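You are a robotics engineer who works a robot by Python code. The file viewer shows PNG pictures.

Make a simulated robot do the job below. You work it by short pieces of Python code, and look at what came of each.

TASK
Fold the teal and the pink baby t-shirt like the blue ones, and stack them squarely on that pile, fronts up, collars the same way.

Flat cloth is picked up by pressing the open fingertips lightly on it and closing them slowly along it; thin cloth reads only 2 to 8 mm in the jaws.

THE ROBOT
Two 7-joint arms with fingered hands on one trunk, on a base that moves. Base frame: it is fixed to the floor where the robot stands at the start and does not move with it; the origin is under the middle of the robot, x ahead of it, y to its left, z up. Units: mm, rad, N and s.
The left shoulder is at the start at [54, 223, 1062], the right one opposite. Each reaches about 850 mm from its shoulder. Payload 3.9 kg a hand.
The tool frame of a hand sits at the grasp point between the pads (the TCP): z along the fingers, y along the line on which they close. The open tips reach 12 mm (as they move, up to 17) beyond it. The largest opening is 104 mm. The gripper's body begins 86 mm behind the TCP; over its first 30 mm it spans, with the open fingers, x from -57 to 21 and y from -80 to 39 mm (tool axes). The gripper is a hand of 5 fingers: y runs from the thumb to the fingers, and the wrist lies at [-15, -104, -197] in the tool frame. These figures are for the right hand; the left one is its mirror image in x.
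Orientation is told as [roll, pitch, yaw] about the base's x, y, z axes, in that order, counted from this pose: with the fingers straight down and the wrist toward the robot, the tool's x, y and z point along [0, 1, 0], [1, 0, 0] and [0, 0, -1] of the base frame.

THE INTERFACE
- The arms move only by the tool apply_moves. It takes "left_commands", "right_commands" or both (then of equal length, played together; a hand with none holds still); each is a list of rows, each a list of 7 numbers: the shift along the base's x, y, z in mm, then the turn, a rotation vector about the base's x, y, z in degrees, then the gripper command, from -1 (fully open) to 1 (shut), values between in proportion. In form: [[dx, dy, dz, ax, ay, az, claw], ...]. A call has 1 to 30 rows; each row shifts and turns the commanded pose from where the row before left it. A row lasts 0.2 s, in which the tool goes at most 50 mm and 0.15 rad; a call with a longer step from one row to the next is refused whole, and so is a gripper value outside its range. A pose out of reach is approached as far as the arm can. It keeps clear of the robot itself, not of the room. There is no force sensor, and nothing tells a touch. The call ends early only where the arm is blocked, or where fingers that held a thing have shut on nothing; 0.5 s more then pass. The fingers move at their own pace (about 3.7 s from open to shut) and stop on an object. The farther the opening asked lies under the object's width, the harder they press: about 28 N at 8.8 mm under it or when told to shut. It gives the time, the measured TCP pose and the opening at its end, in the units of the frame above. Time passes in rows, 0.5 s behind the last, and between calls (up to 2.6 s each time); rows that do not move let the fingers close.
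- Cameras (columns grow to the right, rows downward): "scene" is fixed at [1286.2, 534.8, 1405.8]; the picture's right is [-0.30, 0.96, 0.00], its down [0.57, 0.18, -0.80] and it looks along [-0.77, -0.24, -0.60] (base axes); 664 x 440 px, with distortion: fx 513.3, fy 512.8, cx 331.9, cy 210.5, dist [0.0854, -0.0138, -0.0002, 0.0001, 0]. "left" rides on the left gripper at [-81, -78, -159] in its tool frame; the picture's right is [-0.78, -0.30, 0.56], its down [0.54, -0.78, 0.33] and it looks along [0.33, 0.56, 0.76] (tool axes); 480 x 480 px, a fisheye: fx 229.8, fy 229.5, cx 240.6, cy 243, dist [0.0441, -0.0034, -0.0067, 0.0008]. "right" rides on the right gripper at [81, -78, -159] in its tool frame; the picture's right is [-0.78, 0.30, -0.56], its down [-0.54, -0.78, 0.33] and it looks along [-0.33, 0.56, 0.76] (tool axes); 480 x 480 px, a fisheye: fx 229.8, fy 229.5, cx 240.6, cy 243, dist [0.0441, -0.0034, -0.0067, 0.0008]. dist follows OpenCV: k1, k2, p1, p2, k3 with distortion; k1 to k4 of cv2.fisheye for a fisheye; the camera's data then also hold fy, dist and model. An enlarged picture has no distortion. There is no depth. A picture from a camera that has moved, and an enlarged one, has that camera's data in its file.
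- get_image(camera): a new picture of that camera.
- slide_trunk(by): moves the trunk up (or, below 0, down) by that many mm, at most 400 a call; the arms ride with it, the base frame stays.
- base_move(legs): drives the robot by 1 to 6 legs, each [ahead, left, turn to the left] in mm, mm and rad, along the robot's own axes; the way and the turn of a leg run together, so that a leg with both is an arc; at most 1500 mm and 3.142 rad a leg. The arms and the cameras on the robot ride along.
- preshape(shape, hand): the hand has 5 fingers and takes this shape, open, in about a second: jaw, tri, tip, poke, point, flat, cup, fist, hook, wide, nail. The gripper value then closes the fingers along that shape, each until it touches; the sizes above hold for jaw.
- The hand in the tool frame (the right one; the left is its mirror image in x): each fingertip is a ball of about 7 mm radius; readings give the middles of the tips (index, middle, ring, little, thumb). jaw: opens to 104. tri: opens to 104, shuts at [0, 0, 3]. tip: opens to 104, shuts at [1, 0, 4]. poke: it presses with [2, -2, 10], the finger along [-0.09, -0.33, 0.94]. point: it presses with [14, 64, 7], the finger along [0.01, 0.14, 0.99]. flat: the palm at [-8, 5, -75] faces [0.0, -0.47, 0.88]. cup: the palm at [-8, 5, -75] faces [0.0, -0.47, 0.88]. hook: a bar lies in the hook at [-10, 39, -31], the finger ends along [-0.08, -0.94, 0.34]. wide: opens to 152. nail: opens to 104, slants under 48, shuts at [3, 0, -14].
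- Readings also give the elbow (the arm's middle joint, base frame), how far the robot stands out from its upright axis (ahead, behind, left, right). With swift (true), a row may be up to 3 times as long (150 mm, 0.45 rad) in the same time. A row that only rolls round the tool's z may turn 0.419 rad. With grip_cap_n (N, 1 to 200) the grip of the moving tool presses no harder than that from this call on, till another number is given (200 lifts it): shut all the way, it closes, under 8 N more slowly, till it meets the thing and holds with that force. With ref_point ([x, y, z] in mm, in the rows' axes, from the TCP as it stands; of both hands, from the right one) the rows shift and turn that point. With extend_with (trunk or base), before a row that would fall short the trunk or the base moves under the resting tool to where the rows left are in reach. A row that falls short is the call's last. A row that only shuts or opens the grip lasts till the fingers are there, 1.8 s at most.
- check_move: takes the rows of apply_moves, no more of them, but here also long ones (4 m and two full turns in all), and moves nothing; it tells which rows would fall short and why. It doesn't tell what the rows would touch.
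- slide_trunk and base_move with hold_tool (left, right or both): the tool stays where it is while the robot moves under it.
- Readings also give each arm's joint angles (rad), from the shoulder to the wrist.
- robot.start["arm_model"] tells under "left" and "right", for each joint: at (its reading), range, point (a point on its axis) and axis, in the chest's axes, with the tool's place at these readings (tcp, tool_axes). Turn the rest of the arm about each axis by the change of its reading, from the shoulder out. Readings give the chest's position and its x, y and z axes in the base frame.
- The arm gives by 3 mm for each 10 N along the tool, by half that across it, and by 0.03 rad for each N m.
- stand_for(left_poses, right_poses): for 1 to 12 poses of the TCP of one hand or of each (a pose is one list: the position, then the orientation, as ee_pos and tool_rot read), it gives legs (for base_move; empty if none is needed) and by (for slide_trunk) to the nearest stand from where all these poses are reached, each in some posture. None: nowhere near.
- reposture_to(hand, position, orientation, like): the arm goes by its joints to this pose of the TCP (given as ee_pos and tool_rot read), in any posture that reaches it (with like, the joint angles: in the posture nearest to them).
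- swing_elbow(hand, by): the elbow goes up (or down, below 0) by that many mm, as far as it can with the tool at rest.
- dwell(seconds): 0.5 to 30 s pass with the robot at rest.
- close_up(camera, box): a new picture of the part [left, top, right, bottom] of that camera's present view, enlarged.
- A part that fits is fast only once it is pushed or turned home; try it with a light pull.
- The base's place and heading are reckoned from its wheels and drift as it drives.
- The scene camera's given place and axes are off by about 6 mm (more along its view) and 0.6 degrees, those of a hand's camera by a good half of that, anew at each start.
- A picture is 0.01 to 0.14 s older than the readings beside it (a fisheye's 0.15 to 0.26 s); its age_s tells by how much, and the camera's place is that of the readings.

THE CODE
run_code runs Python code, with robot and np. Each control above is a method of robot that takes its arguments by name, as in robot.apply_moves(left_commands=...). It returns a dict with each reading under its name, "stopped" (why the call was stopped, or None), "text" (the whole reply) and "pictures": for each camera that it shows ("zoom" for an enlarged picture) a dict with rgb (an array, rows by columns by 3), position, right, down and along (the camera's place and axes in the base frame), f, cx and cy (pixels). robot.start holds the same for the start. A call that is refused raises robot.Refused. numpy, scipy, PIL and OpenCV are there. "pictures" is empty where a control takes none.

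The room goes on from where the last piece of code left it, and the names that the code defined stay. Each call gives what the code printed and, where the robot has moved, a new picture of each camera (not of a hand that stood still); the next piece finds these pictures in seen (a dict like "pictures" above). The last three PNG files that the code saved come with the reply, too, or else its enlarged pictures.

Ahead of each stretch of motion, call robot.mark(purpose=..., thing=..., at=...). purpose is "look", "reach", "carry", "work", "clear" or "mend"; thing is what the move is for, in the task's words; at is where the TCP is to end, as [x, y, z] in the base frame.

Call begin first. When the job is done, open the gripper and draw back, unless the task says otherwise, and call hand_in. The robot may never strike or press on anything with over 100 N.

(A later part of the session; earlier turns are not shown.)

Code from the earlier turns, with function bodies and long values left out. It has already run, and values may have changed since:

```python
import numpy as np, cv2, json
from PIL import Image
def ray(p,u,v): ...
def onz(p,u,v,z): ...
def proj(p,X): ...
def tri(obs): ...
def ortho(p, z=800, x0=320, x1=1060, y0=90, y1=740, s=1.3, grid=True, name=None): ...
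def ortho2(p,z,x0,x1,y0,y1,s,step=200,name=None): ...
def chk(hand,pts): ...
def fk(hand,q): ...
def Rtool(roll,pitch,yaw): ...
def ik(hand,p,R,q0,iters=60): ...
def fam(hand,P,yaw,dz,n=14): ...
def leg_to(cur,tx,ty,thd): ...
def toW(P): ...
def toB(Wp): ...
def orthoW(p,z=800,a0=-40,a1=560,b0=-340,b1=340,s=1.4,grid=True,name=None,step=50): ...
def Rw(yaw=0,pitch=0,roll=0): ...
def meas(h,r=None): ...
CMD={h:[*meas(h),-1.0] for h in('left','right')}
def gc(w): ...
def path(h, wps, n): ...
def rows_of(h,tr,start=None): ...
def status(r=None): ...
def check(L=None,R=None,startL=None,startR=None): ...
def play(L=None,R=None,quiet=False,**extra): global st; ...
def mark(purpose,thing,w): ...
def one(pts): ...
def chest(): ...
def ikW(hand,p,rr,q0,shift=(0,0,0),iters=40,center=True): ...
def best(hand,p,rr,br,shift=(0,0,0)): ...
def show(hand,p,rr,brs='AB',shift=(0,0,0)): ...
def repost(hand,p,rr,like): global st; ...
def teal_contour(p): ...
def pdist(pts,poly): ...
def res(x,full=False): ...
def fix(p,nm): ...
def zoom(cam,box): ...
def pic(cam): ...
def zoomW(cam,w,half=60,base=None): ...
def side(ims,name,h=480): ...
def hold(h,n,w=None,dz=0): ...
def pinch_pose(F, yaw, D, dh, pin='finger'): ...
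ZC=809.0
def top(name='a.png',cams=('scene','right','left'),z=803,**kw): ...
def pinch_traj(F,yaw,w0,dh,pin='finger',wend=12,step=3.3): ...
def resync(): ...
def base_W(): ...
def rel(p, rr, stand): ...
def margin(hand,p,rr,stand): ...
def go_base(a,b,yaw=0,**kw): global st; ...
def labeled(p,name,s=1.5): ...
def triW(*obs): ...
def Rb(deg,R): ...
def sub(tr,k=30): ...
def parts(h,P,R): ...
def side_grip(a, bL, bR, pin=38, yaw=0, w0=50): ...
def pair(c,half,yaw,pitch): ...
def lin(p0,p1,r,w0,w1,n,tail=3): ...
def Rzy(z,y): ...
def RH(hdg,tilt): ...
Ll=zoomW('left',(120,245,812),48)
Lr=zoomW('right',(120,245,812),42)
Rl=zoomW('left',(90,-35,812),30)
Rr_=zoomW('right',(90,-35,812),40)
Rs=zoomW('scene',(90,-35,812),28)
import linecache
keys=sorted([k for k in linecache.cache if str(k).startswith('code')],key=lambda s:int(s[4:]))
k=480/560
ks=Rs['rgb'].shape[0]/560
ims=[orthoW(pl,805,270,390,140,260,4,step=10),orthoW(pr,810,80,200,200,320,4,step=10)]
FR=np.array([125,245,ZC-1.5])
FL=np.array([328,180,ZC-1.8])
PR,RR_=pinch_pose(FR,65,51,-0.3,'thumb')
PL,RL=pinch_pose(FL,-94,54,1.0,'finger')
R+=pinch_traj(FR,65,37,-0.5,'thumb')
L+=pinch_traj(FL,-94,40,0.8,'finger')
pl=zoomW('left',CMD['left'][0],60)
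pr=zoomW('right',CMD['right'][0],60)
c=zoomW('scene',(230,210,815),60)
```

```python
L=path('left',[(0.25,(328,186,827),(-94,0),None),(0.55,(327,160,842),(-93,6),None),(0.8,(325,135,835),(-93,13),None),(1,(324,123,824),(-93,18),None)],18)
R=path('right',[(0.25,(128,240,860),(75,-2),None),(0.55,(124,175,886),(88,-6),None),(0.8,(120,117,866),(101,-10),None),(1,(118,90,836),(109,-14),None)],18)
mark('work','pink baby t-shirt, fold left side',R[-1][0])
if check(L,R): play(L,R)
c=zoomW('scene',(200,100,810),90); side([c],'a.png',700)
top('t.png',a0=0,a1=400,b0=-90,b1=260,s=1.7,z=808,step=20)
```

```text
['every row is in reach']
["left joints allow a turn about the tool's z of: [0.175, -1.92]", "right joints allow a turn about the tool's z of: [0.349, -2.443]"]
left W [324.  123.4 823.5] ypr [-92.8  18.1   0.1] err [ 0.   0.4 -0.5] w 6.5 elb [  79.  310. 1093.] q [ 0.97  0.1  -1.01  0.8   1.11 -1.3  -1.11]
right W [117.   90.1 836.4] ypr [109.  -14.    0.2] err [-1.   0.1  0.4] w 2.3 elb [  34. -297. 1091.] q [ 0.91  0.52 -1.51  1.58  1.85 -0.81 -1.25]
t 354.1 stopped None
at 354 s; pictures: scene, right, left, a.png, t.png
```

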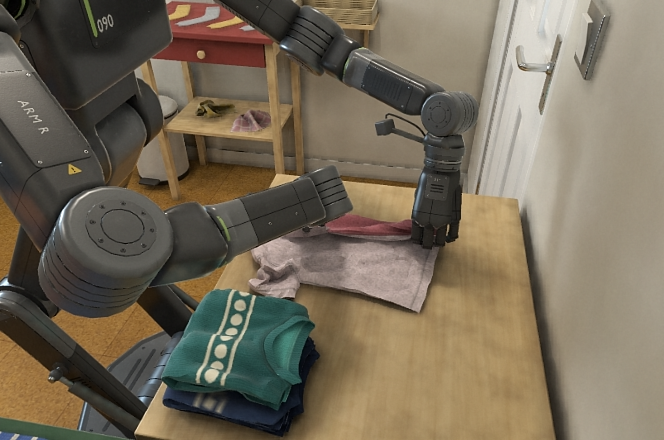

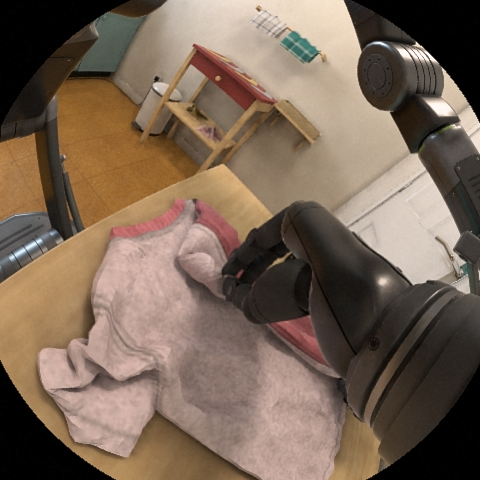

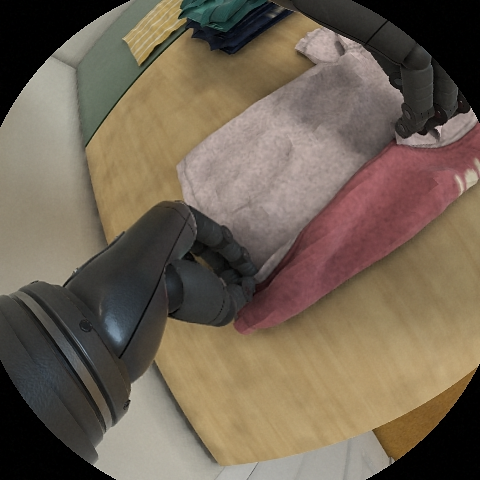

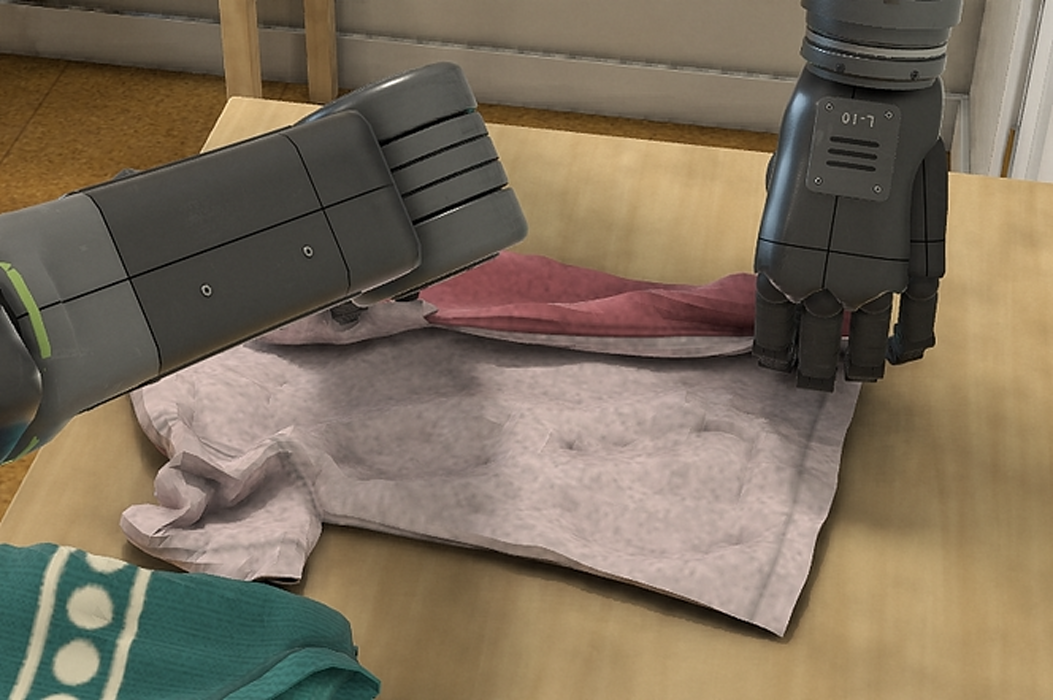

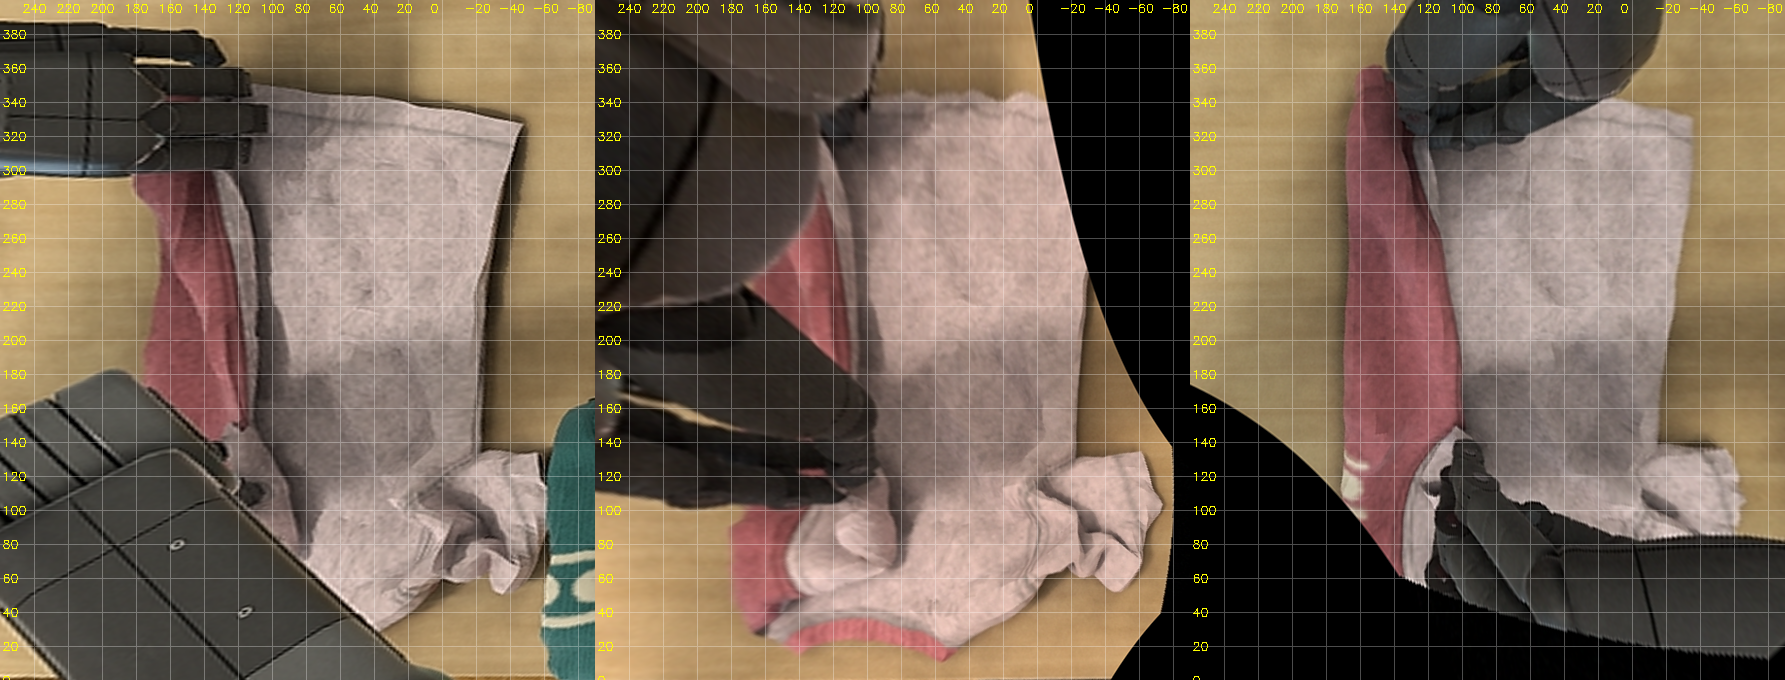

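```python
L=path('left',[(0.25,(324,108,823),(-93,18),None),(0.58,(324,96,821),(-93,14),28),(0.8,(322,80,840),(-92,8),36),(1,(298,84,880),(-86,2),40)],15)
R=path('right',[(0.25,(120,80,830),(109,-14),None),(0.58,(115,64,833),(109,-6),28),(0.8,(113,46,857),(107,-2),36),(1,(128,-18,900),(102,0),40)],15)
mark('clear','pink baby t-shirt, left side',R[-1][0])
ok=check(L,R) and play(L,R,quiet=True)
if ok:
    FL=np.array([103,-39,ZC-1.8]); FR=np.array([300,-8,ZC-1.8])
    PL,RL=pinch_pose(FL,-86,51,-0.6,'thumb'); PR,RR_=pinch_pose(FR,83,54,1.0,'finger')
    R=path('right',[(0.5,(262,-62,900),(90,0),40),(0.8,PR+[0,-6,58],RR_,40),(1,PR+[0,0,42],RR_,40)],15)
    L=path('left',[(0.35,(190,82,905),(-80,0),40),(0.7,(112,-10,895),(-84,0),38),(1,PL+[0,0,50],RL,37)],15)
    mark('reach','pink baby t-shirt, right side',PL)
    if check(L,R): play(L,R)
pl=zoomW('left',(100,-45,810),70); pr=zoomW('right',(305,-30,805),70)
ims=[orthoW(pl,808,40,160,-110,10,4,step=10),orthoW(pr,805,250,370,-80,40,4,step=10)]
Image.fromarray(np.hstack(ims)).save('a.png')
top('t.png',a0=0,a1=400,b0=-90,b1=260,s=1.7,z=808,step=20)
```

```text
['every row is in reach']
["left joints allow a turn about the tool's z of: [0.873, -2.443]", "right joints allow a turn about the tool's z of: [2.269, -2.793]"]
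['every row is in reach']
["left joints allow a turn about the tool's z of: [1.745, -1.222]", "right joints allow a turn about the tool's z of: [0.349, -1.047]"]
left W [105.3 -63.  861.2] ypr [-86.1  -0.1  -0.1] err [0.5 1.4 0.6] w 38.6 elb [  -7.  317. 1004.] q [ 0.59  0.12 -1.13  1.68  0.79 -1.19 -0.32]
right W [295.8 -35.1 852.7] ypr [83.1 -1.8  0.2] err [-0.9 -0.2  0.3] w 37.8 elb [  60. -309. 1144.] q [ 1.11  0.56 -1.5   1.2   1.89 -0.86 -1.1 ]
t 361.7 stopped None
at 362 s; pictures: scene, right, left, a.png, t.png
```

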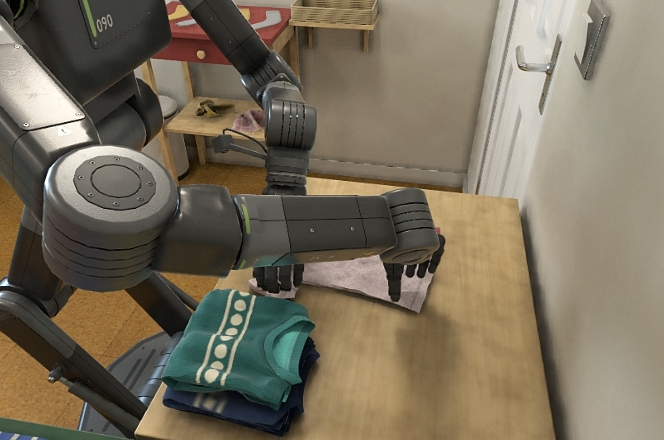

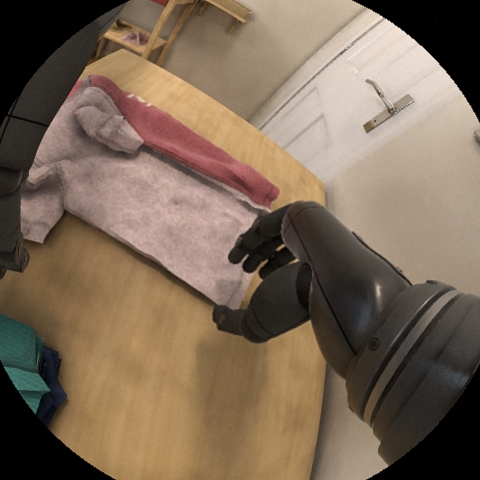

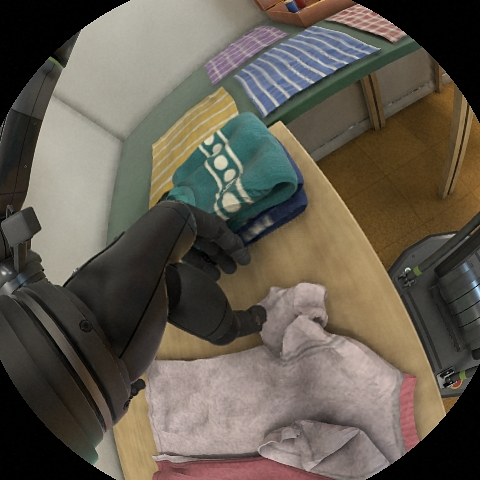

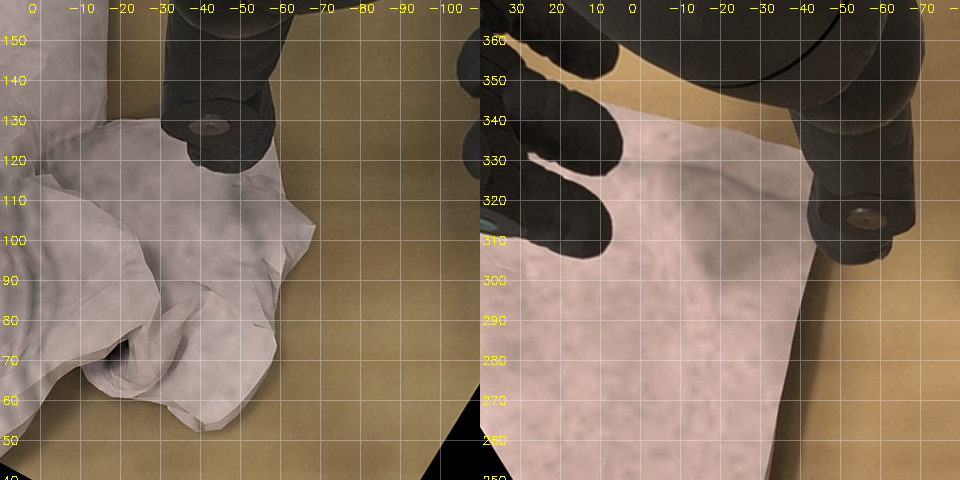

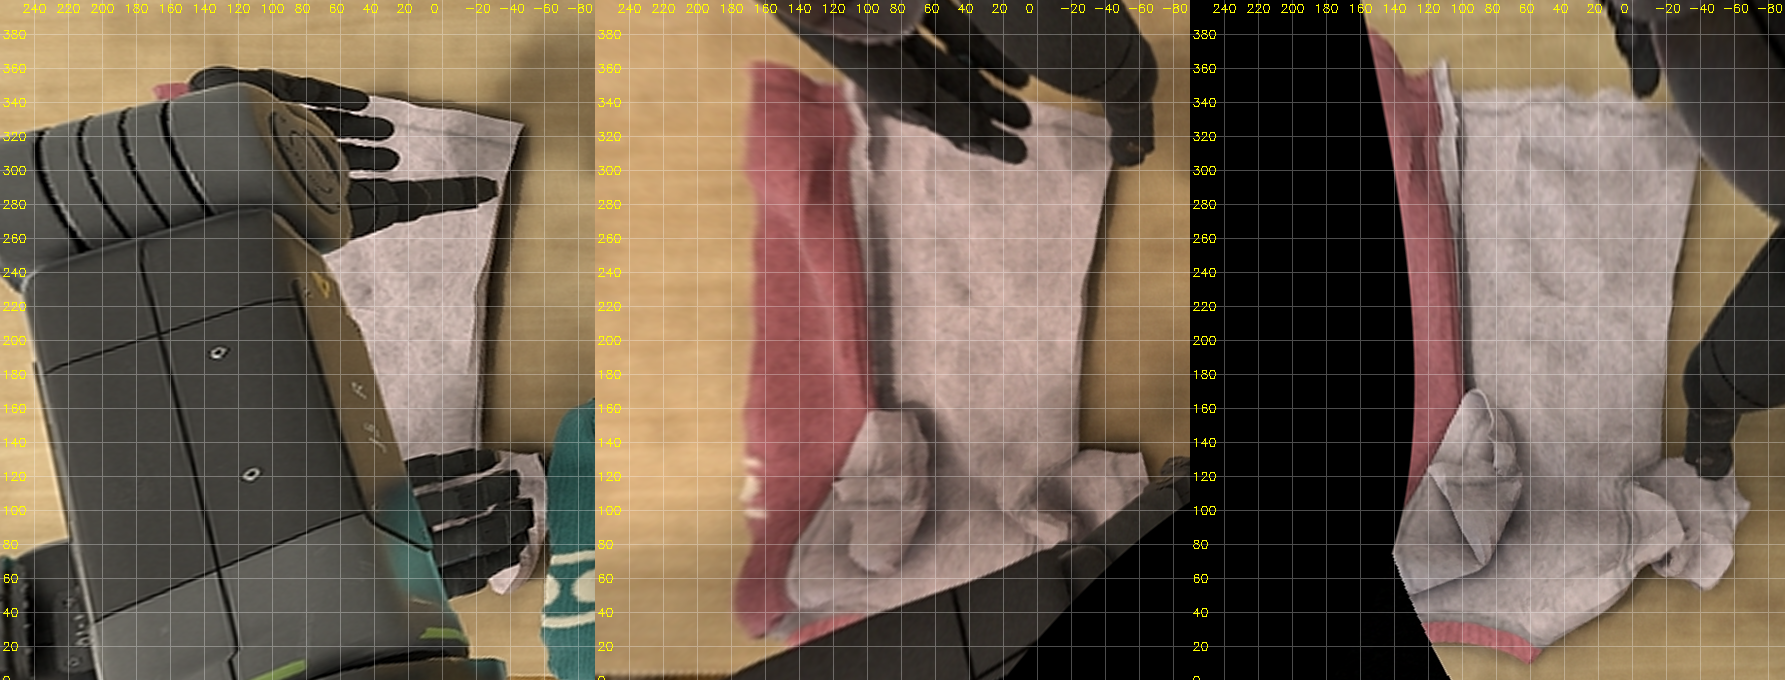

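```python
a=zoomW('left',(105,85,815),75); b=zoomW('right',(105,95,815),50)
side([a,b],'a.png',800)
```

```text
at 362 s; pictures: a.png
```

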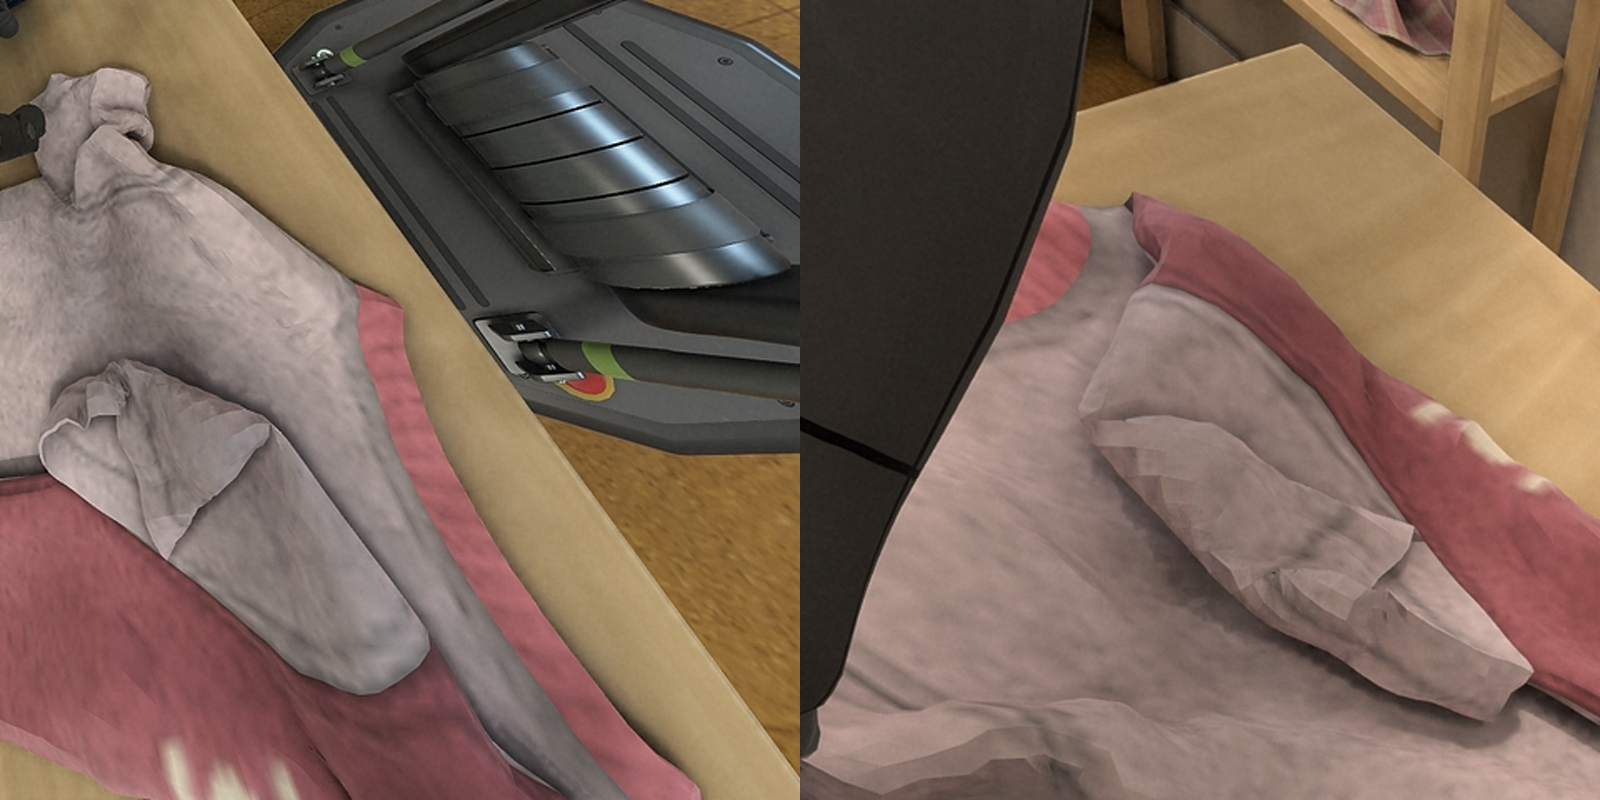

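```python
k=0.6
for n,(u1,v1),(u2,v2) in [('flapcorner',(167,557),(1413,525)),('foldend',(270,428),(1085,415)),('cuffbot',(42,445),(1530,672)),('seamtop',(425,650),(1150,287)),('mid',(125,405),(1290,572))]:
    print(n,triW((a,u1*k,v1*k),(b,(u2-800)*k,v2*k)))
```

```text
flapcorner (array([119. , 115.4, 813.8]), [1.6, 1.6])
foldend (array([ 65.2,  84. , 814.8]), [1.8, 1.8])
cuffbot (array([161.1,  86. , 818.1]), [0.1, 0.1])
seamtop (array([ 51.3, 127.8, 817.3]), [0.4, 0.4])
mid (array([113.4,  72.3, 820.4]), [2.9, 2.9])
at 362 s; pictures: none, as the robot has not moved
```

```python
FL=np.array([102,-35,ZC-1.5]); FR=np.array([299,-9,ZC-1.8])
PL,RL=pinch_pose(FL,-88,51,-0.3,'thumb'); PR,RR_=pinch_pose(FR,81,54,1.0,'finger')
L=path('left',[(0.55,PL+[0,0,18],RL,37),(1,PL,RL,37)],5); R=path('right',[(0.55,PR+[0,0,16],RR_,40),(1,PR,RR_,40)],5)
L+=[L[-1]]*2; R+=[R[-1]]
L+=pinch_traj(FL,-88,37,-0.5,'thumb'); R+=pinch_traj(FR,81,40,0.8,'finger'); print(len(L),len(R))
mark('work','pink baby t-shirt, pinch right side',L[-1][0])
if check(L,R): play(L,R,grip_cap_n=16)
pl=zoomW('left',CMD['left'][0],70); pr=zoomW('right',CMD['right'][0],60); c=zoomW('right',CMD['left'][0],40)
side([pl,pr,c],'a.png',600)
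```

```text
17 17
['every row is in reach']
["left joints allow a turn about the tool's z of: [1.92, -1.222]", "right joints allow a turn about the tool's z of: [0.349, -0.698]"]
left W [102.7 -38.1 811.5] ypr [-88.   -0.4  -0.1] err [0.6 1.9 0.5] w 9.1 elb [-24. 340. 995.] q [ 0.54  0.19 -1.14  1.62  0.83 -1.07 -0.45]
right W [297.2 -19.5 811.8] ypr [81.1 -3.5 -0. ] err [-0.2 -0.4  1.3] w 9.9 elb [  56. -289. 1116.] q [ 1.02  0.49 -1.46  1.09  1.89 -0.8  -1.17]
t 365.5 stopped None
at 366 s; pictures: scene, right, left, a.png
```

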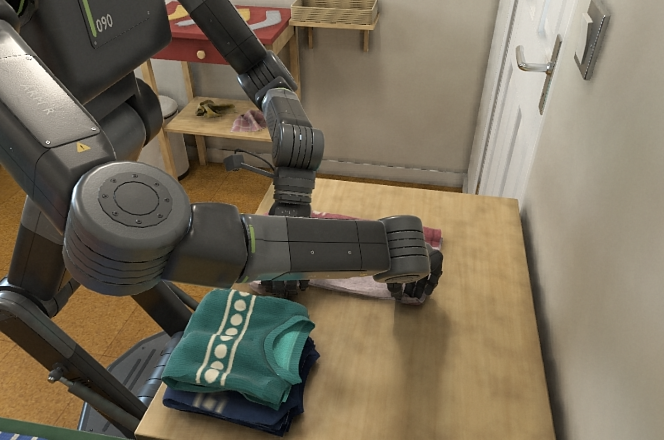

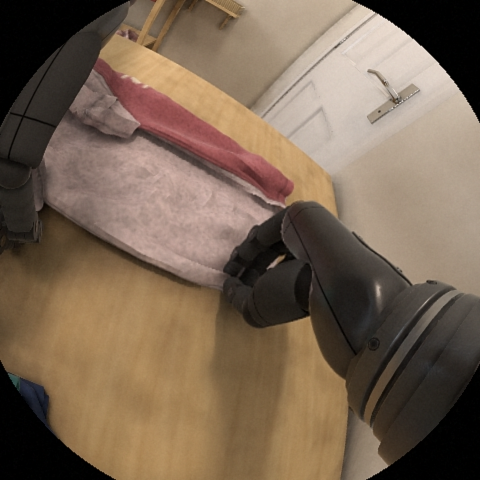

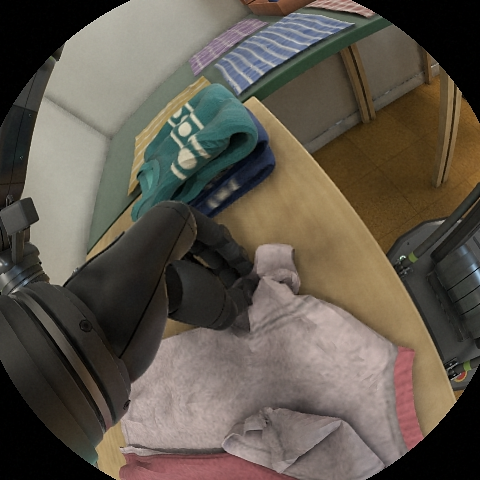

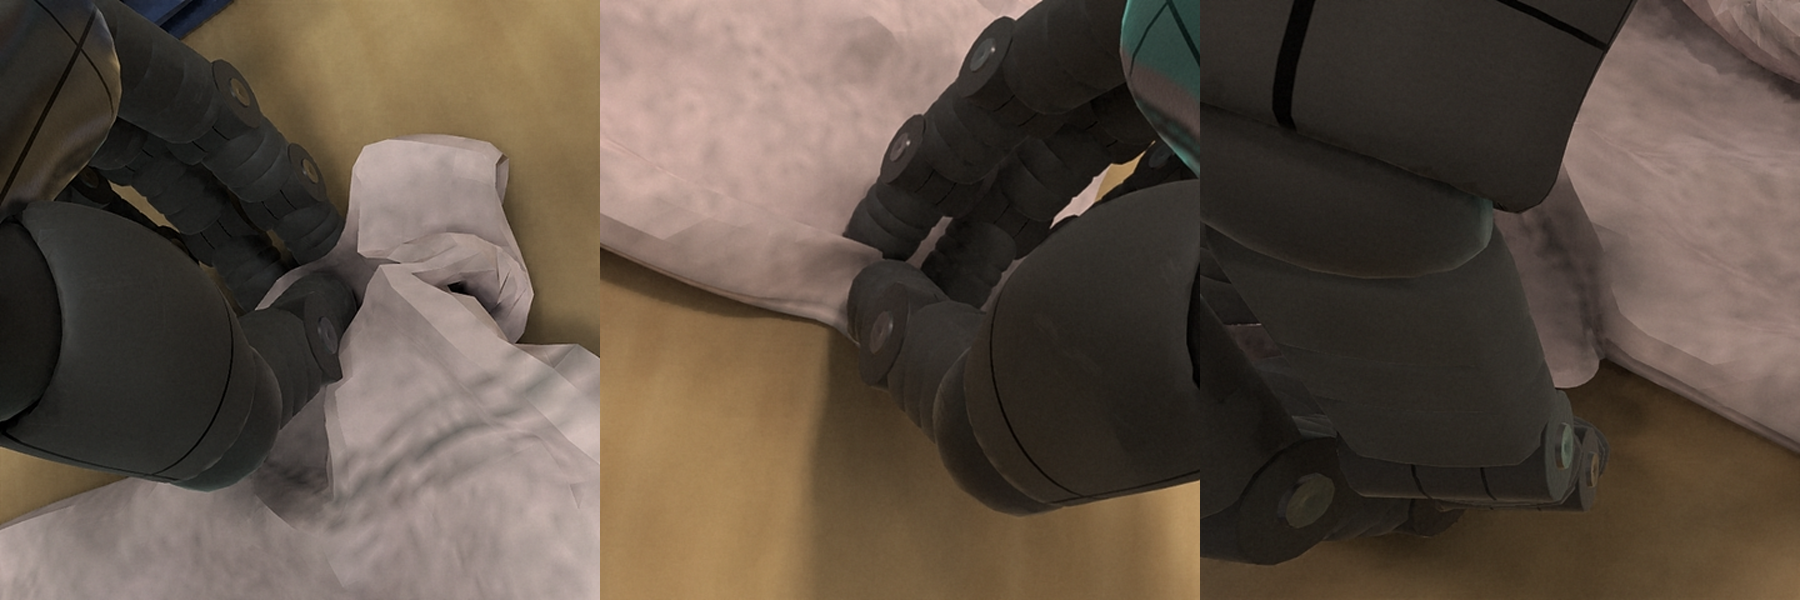

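```python
R=path('right',[(0.25,(298,-15,829),(82,0),None),(0.55,(300,18,846),(86,6),None),(0.8,(302,48,837),(89,13),None),(1,(303,62,824),(91,18),None)],18)
L=path('left',[(0.25,(116,-36,856),(-80,-2),None),(0.55,(122,24,882),(-90,-6),None),(0.8,(124,76,866),(-100,-10),None),(1,(124,100,843),(-106,-14),None)],18)
mark('work','pink baby t-shirt, fold right side',L[-1][0])
if check(L,R): play(L,R)
c=zoomW('scene',(200,100,810),90); a=zoomW('left',(90,70,815),110); side([c,a],'a.png',700)
top('t.png',a0=0,a1=400,b0=-60,b1=230,s=2,z=808,step=20)
```

```text
['every row is in reach']
["left joints allow a turn about the tool's z of: [2.443, -2.443]", "right joints allow a turn about the tool's z of: [1.745, -0.349]"]
left W [124.7 101.9 843. ] ypr [-1.058e+02 -1.400e+01  1.000e-01] err [ 0.7  1.9 -0. ] w 3.6 elb [ -41.  450. 1026.] q [ 0.52  0.54 -0.93  1.64  1.55 -1.16 -1.22]
right W [302.8  61.2 824.3] ypr [90.9 17.7  0. ] err [-0.2 -0.8  0.3] w 9.7 elb [ 107. -170. 1152.] q [ 1.21  0.12 -1.68  0.88  1.66 -1.   -0.9 ]
t 370.3 stopped None
at 370 s; pictures: scene, right, left, a.png, t.png
```

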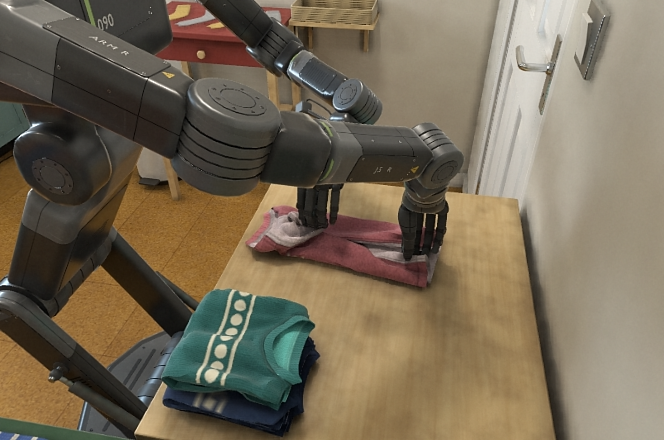

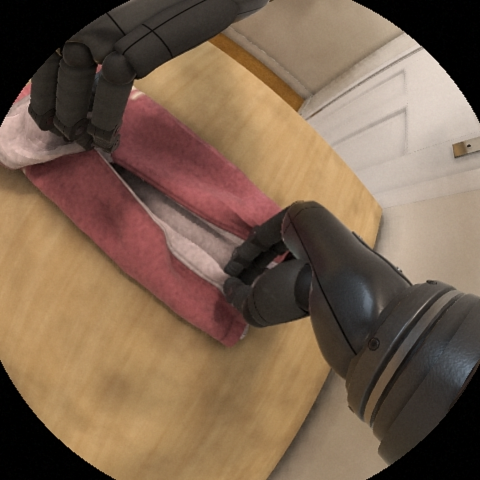

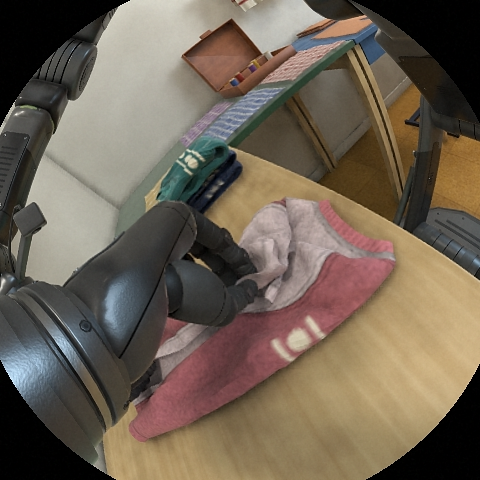

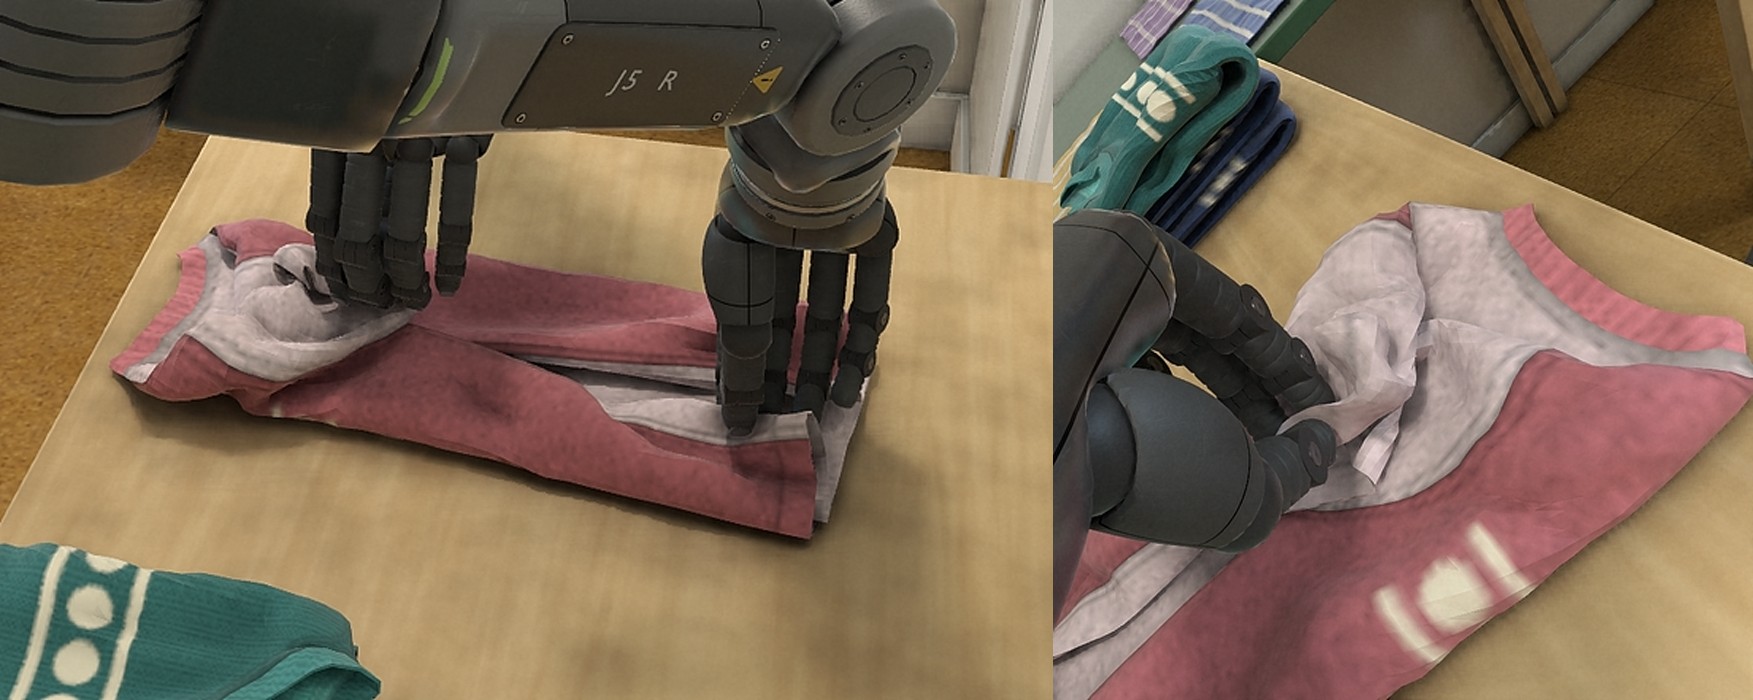

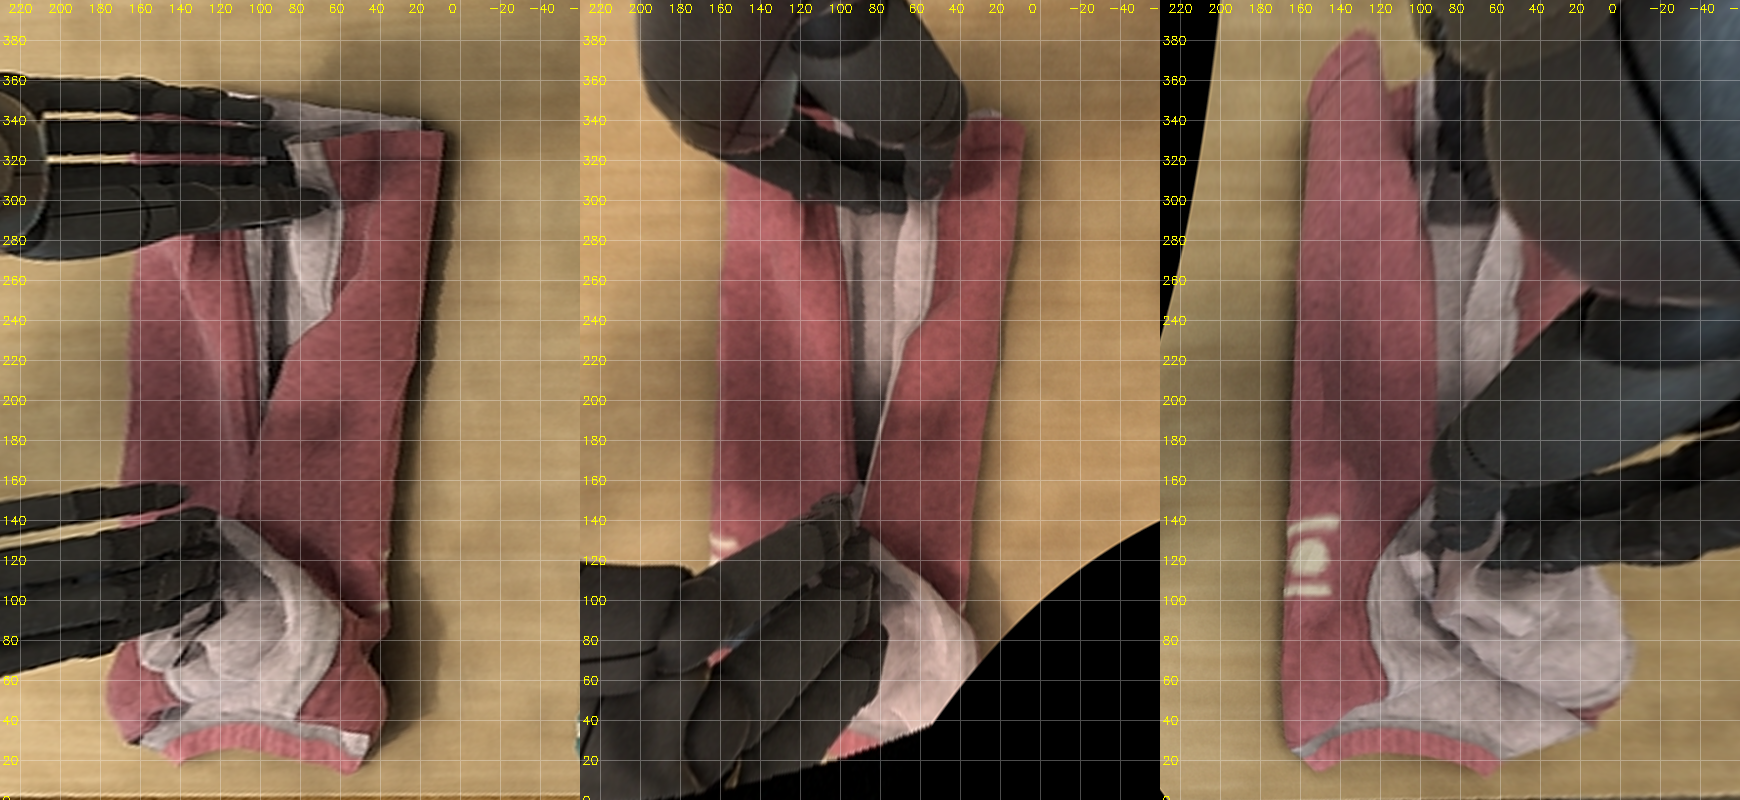

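```python
R=path('right',[(0.22,(303,66,823),(89,18),None),(0.55,(303,80,821),(89,14),28),(0.78,(302,92,842),(89,8),36),(1,(285,84,884),(86,2),40)],15)
L=path('left',[(0.22,(119,89,838),(-104,-14),None),(0.5,(114,104,839),(-104,-6),28),(0.8,(110,146,846),(-102,-2),34),(1,(104,182,885),(-92,0),40)],15)
mark('clear','pink baby t-shirt, right side',L[-1][0])
ok=check(L,R) and play(L,R,quiet=True)
if ok:
    L=path('left',[(0.5,(62,188,890),(-62,0),42),(1,(30,174,872),(-40,0),42)],14)
    R=path('right',[(0.5,(150,40,900),(62,0),42),(1,(34,24,876),(36,0),42)],14)
    mark('reach','pink baby t-shirt, shoulders',R[-1][0])
    if check(L,R): play(L,R)
c=zoomW('scene',(190,95,810),80); a=zoomW('left',(70,100,815),90); b=zoomW('right',(70,90,815),90); side([a,b],'a.png',800); side([c],'b.png',700)
top('t.png',a0=0,a1=400,b0=-40,b1=220,s=2.2,z=810,step=20)
```

```text
['every row is in reach']
["left joints allow a turn about the tool's z of: [3.142, -2.443]", "right joints allow a turn about the tool's z of: [3.142, -0.873]"]
['every row is in reach']
["left joints allow a turn about the tool's z of: [4.887, -1.047]", "right joints allow a turn about the tool's z of: [0.873, -1.222]"]
left W [ 30.  175.2 872. ] ypr [-40.1  -0.2   0. ] err [-0.   1.2  0. ] w 40.9 elb [-194.  512. 1023.] q [-0.05  0.76 -0.78  2.43  0.25 -1.18  0.39]
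right W [ 33.8  23.7 876.6] ypr [36.3 -0.1  0.2] err [-0.2 -0.3  0.6] w 41.6 elb [ -22. -353. 1083.] q [ 0.76  0.73 -1.66  2.39  0.13 -1.28  1.13]
t 377.9 stopped None
at 378 s; pictures: scene, right, left, a.png, b.png, t.png
```

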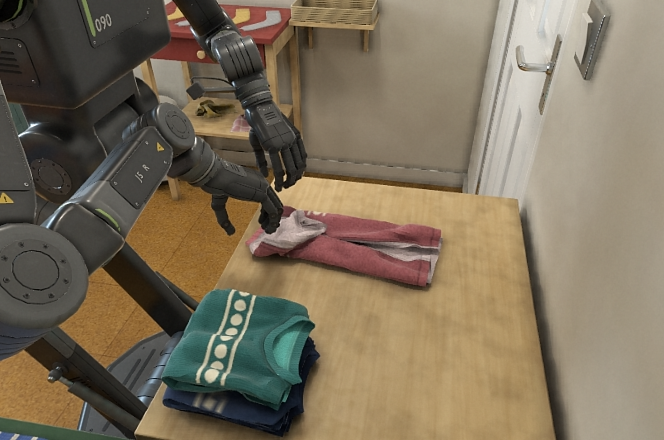

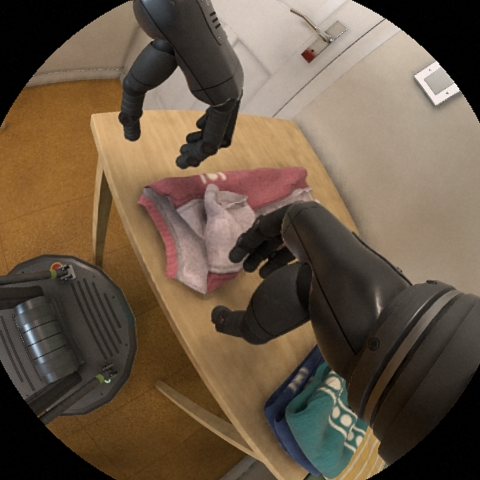

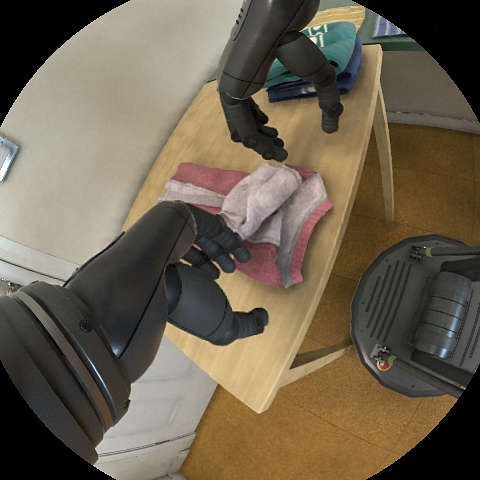

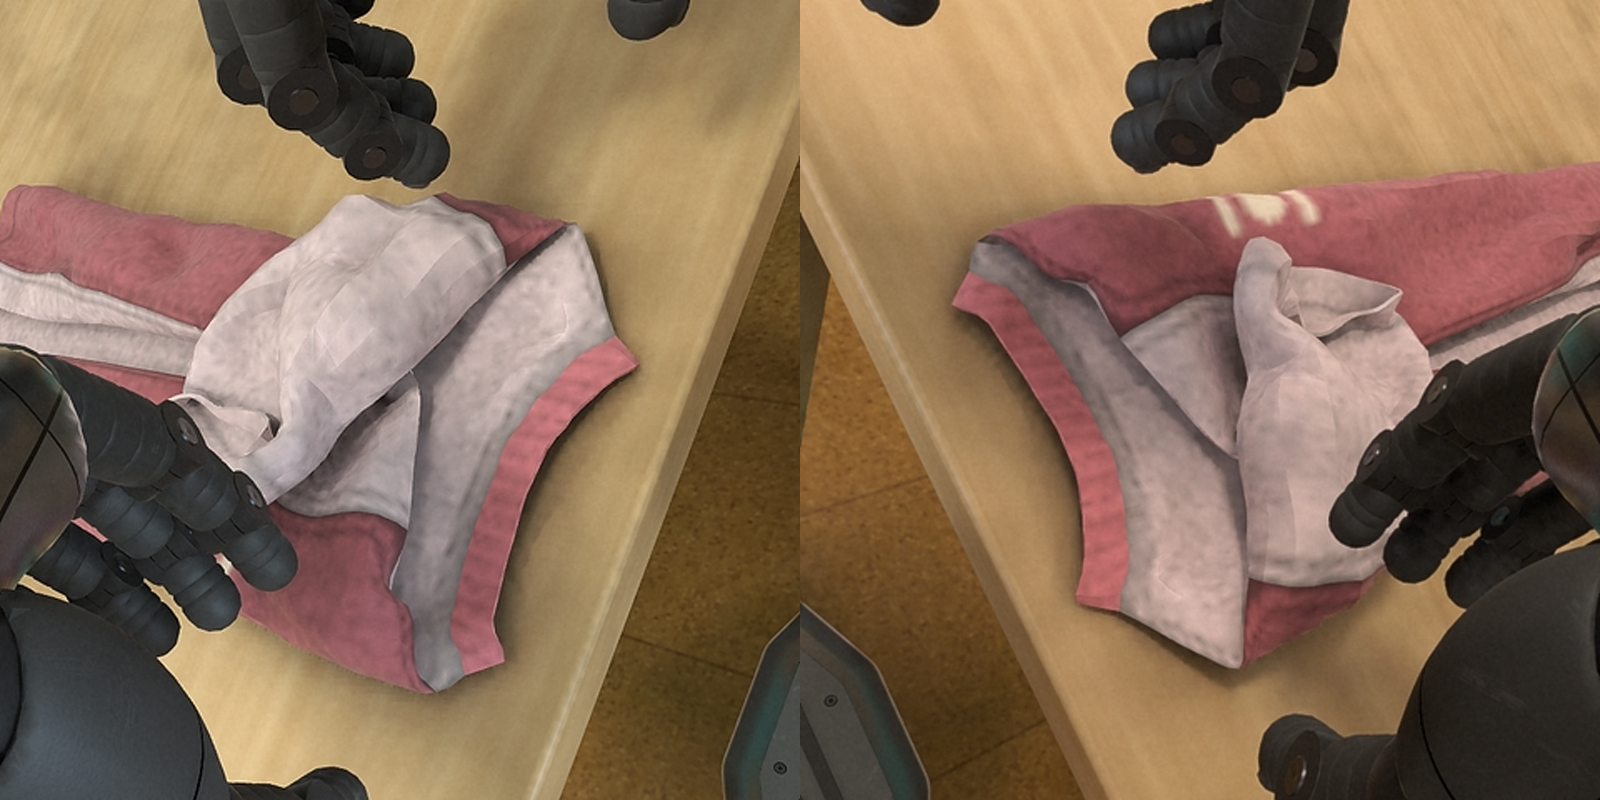

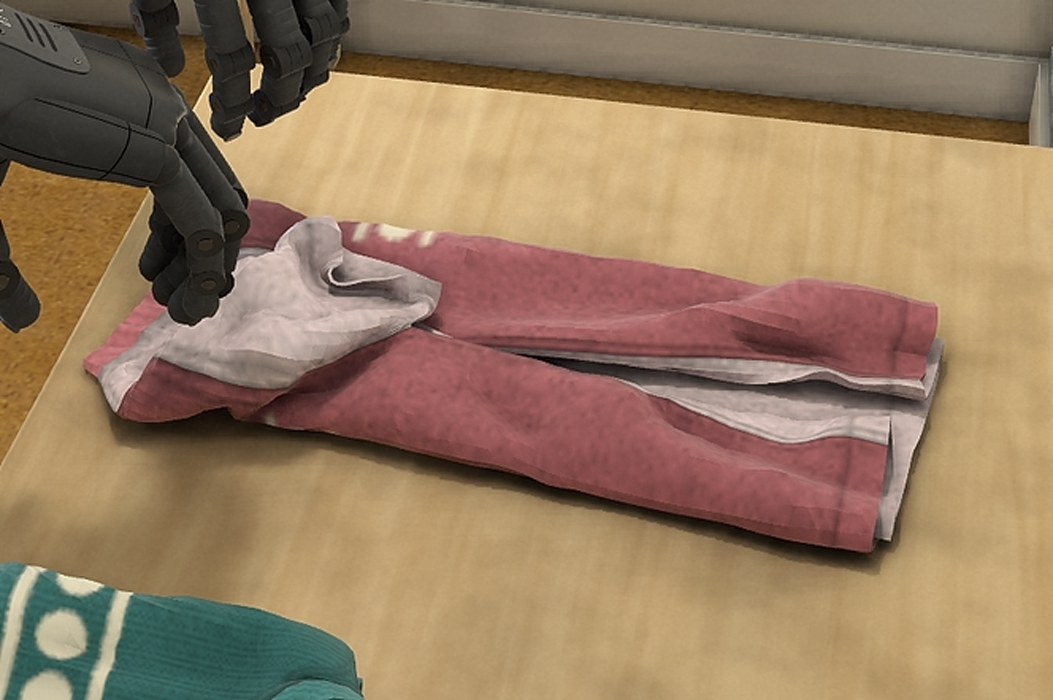

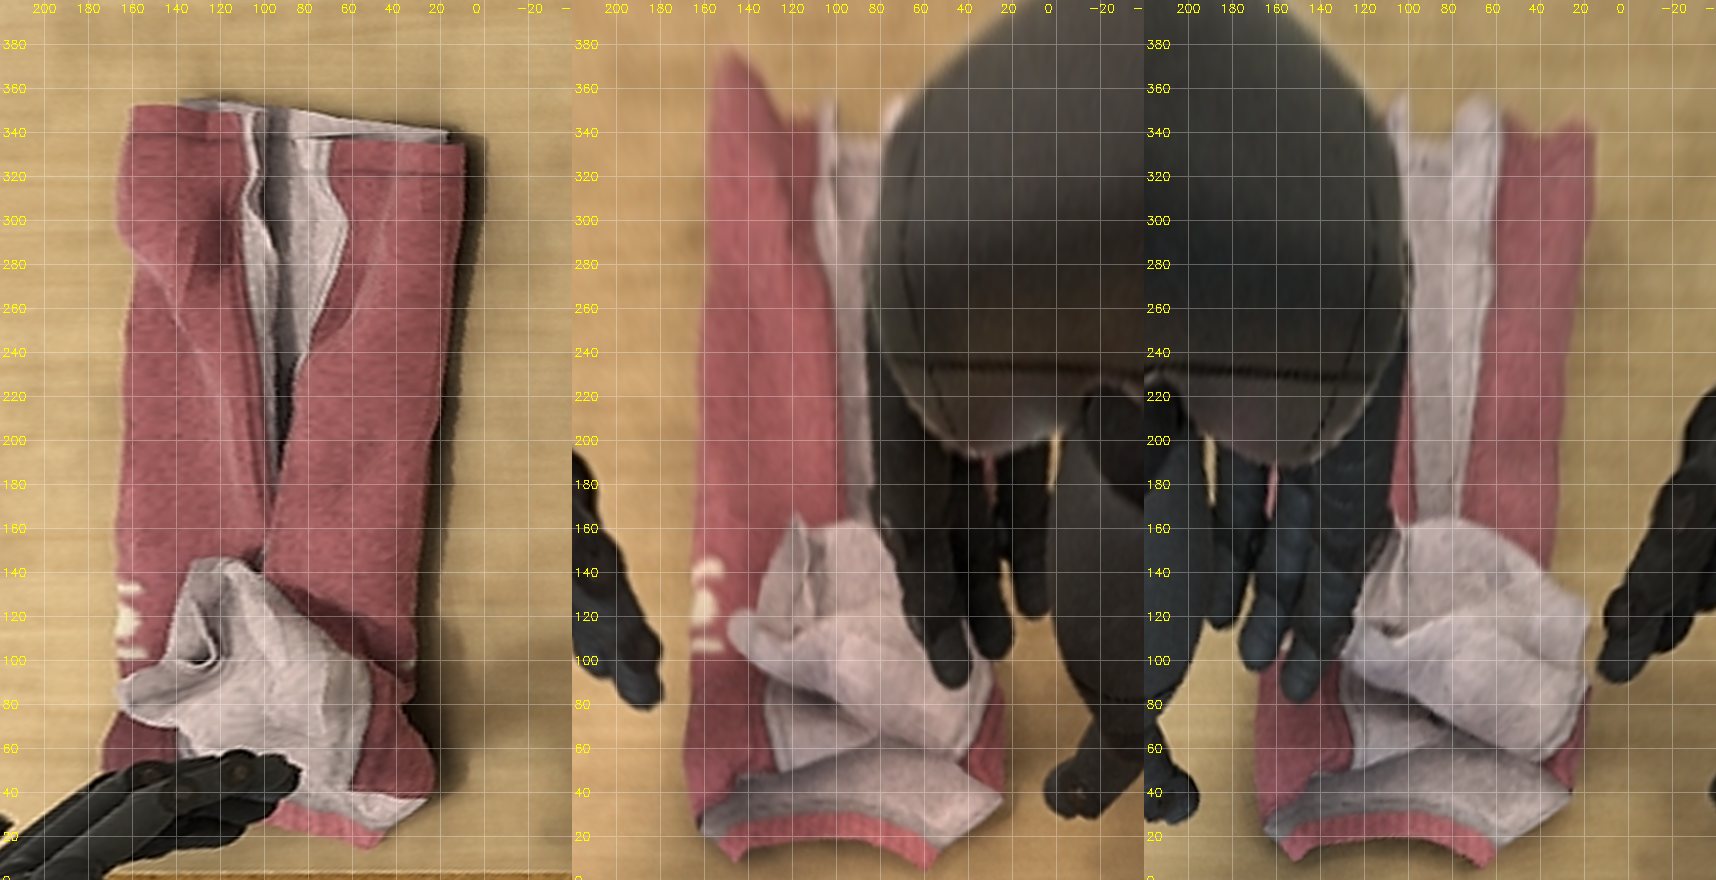

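```python
FL=np.array([56,141,ZC-0.5]); FR=np.array([66,51,ZC-0.3])
PL,RL=pinch_pose(FL,-38,56,2,'finger'); PR,RR_=pinch_pose(FR,38,58,2,'finger')
L=path('left',[(0.6,PL+[0,0,22],RL,42),(1,PL,RL,42)],7); R=path('right',[(0.55,PR+[0,0,32],RR_,44),(1,PR,RR_,44)],7)
L+=[L[-1]]; R+=[R[-1]]
L+=pinch_traj(FL,-38,42,1.6,'finger'); R+=pinch_traj(FR,38,44,1.6,'finger'); print(len(L),len(R))
print(parts('left',*L[-1][:2]),parts('right',*R[-1][:2]))
mark('work','pink baby t-shirt, pinch shoulders',R[-1][0])
if check(L,R): play(L,R,grip_cap_n=17)
a=zoomW('left',(55,100,815),100); b=zoomW('right',(55,90,815),100); side([a,b],'a.png',800)
```

```text
20 20
{'cam': array([-74., 140., 963.]), 'wrist': array([-38., 234., 998.]), 'thumbbase': array([-28., 194., 904.]), 'side': array([ 77., 197., 901.])} {'cam': array([-64.,  52., 963.]), 'wrist': array([-28., -42., 999.]), 'thumbbase': array([-18.,  -2., 904.]), 'side': array([ 87.,  -5., 901.])}
['every row is in reach']
["left joints allow a turn about the tool's z of: [4.887, -0.698]", "right joints allow a turn about the tool's z of: [1.571, -1.222]"]
left W [ 47.8 148.5 813.1] ypr [-38.2  -5.6   0.1] err [-0.1  1.2  1.7] w 10.1 elb [-211.  485. 1004.] q [-0.11  0.66 -0.83  2.21  0.07 -0.92  0.41]
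right W [ 57.6  44.3 813.6] ypr [38.3 -4.9  0.1] err [-0.3 -0.3  2. ] w 9.9 elb [ -34. -340. 1060.] q [ 0.67  0.68 -1.69  2.14 -0.06 -1.04  1.15]
t 382.3 stopped None
at 382 s; pictures: scene, right, left, a.png
```

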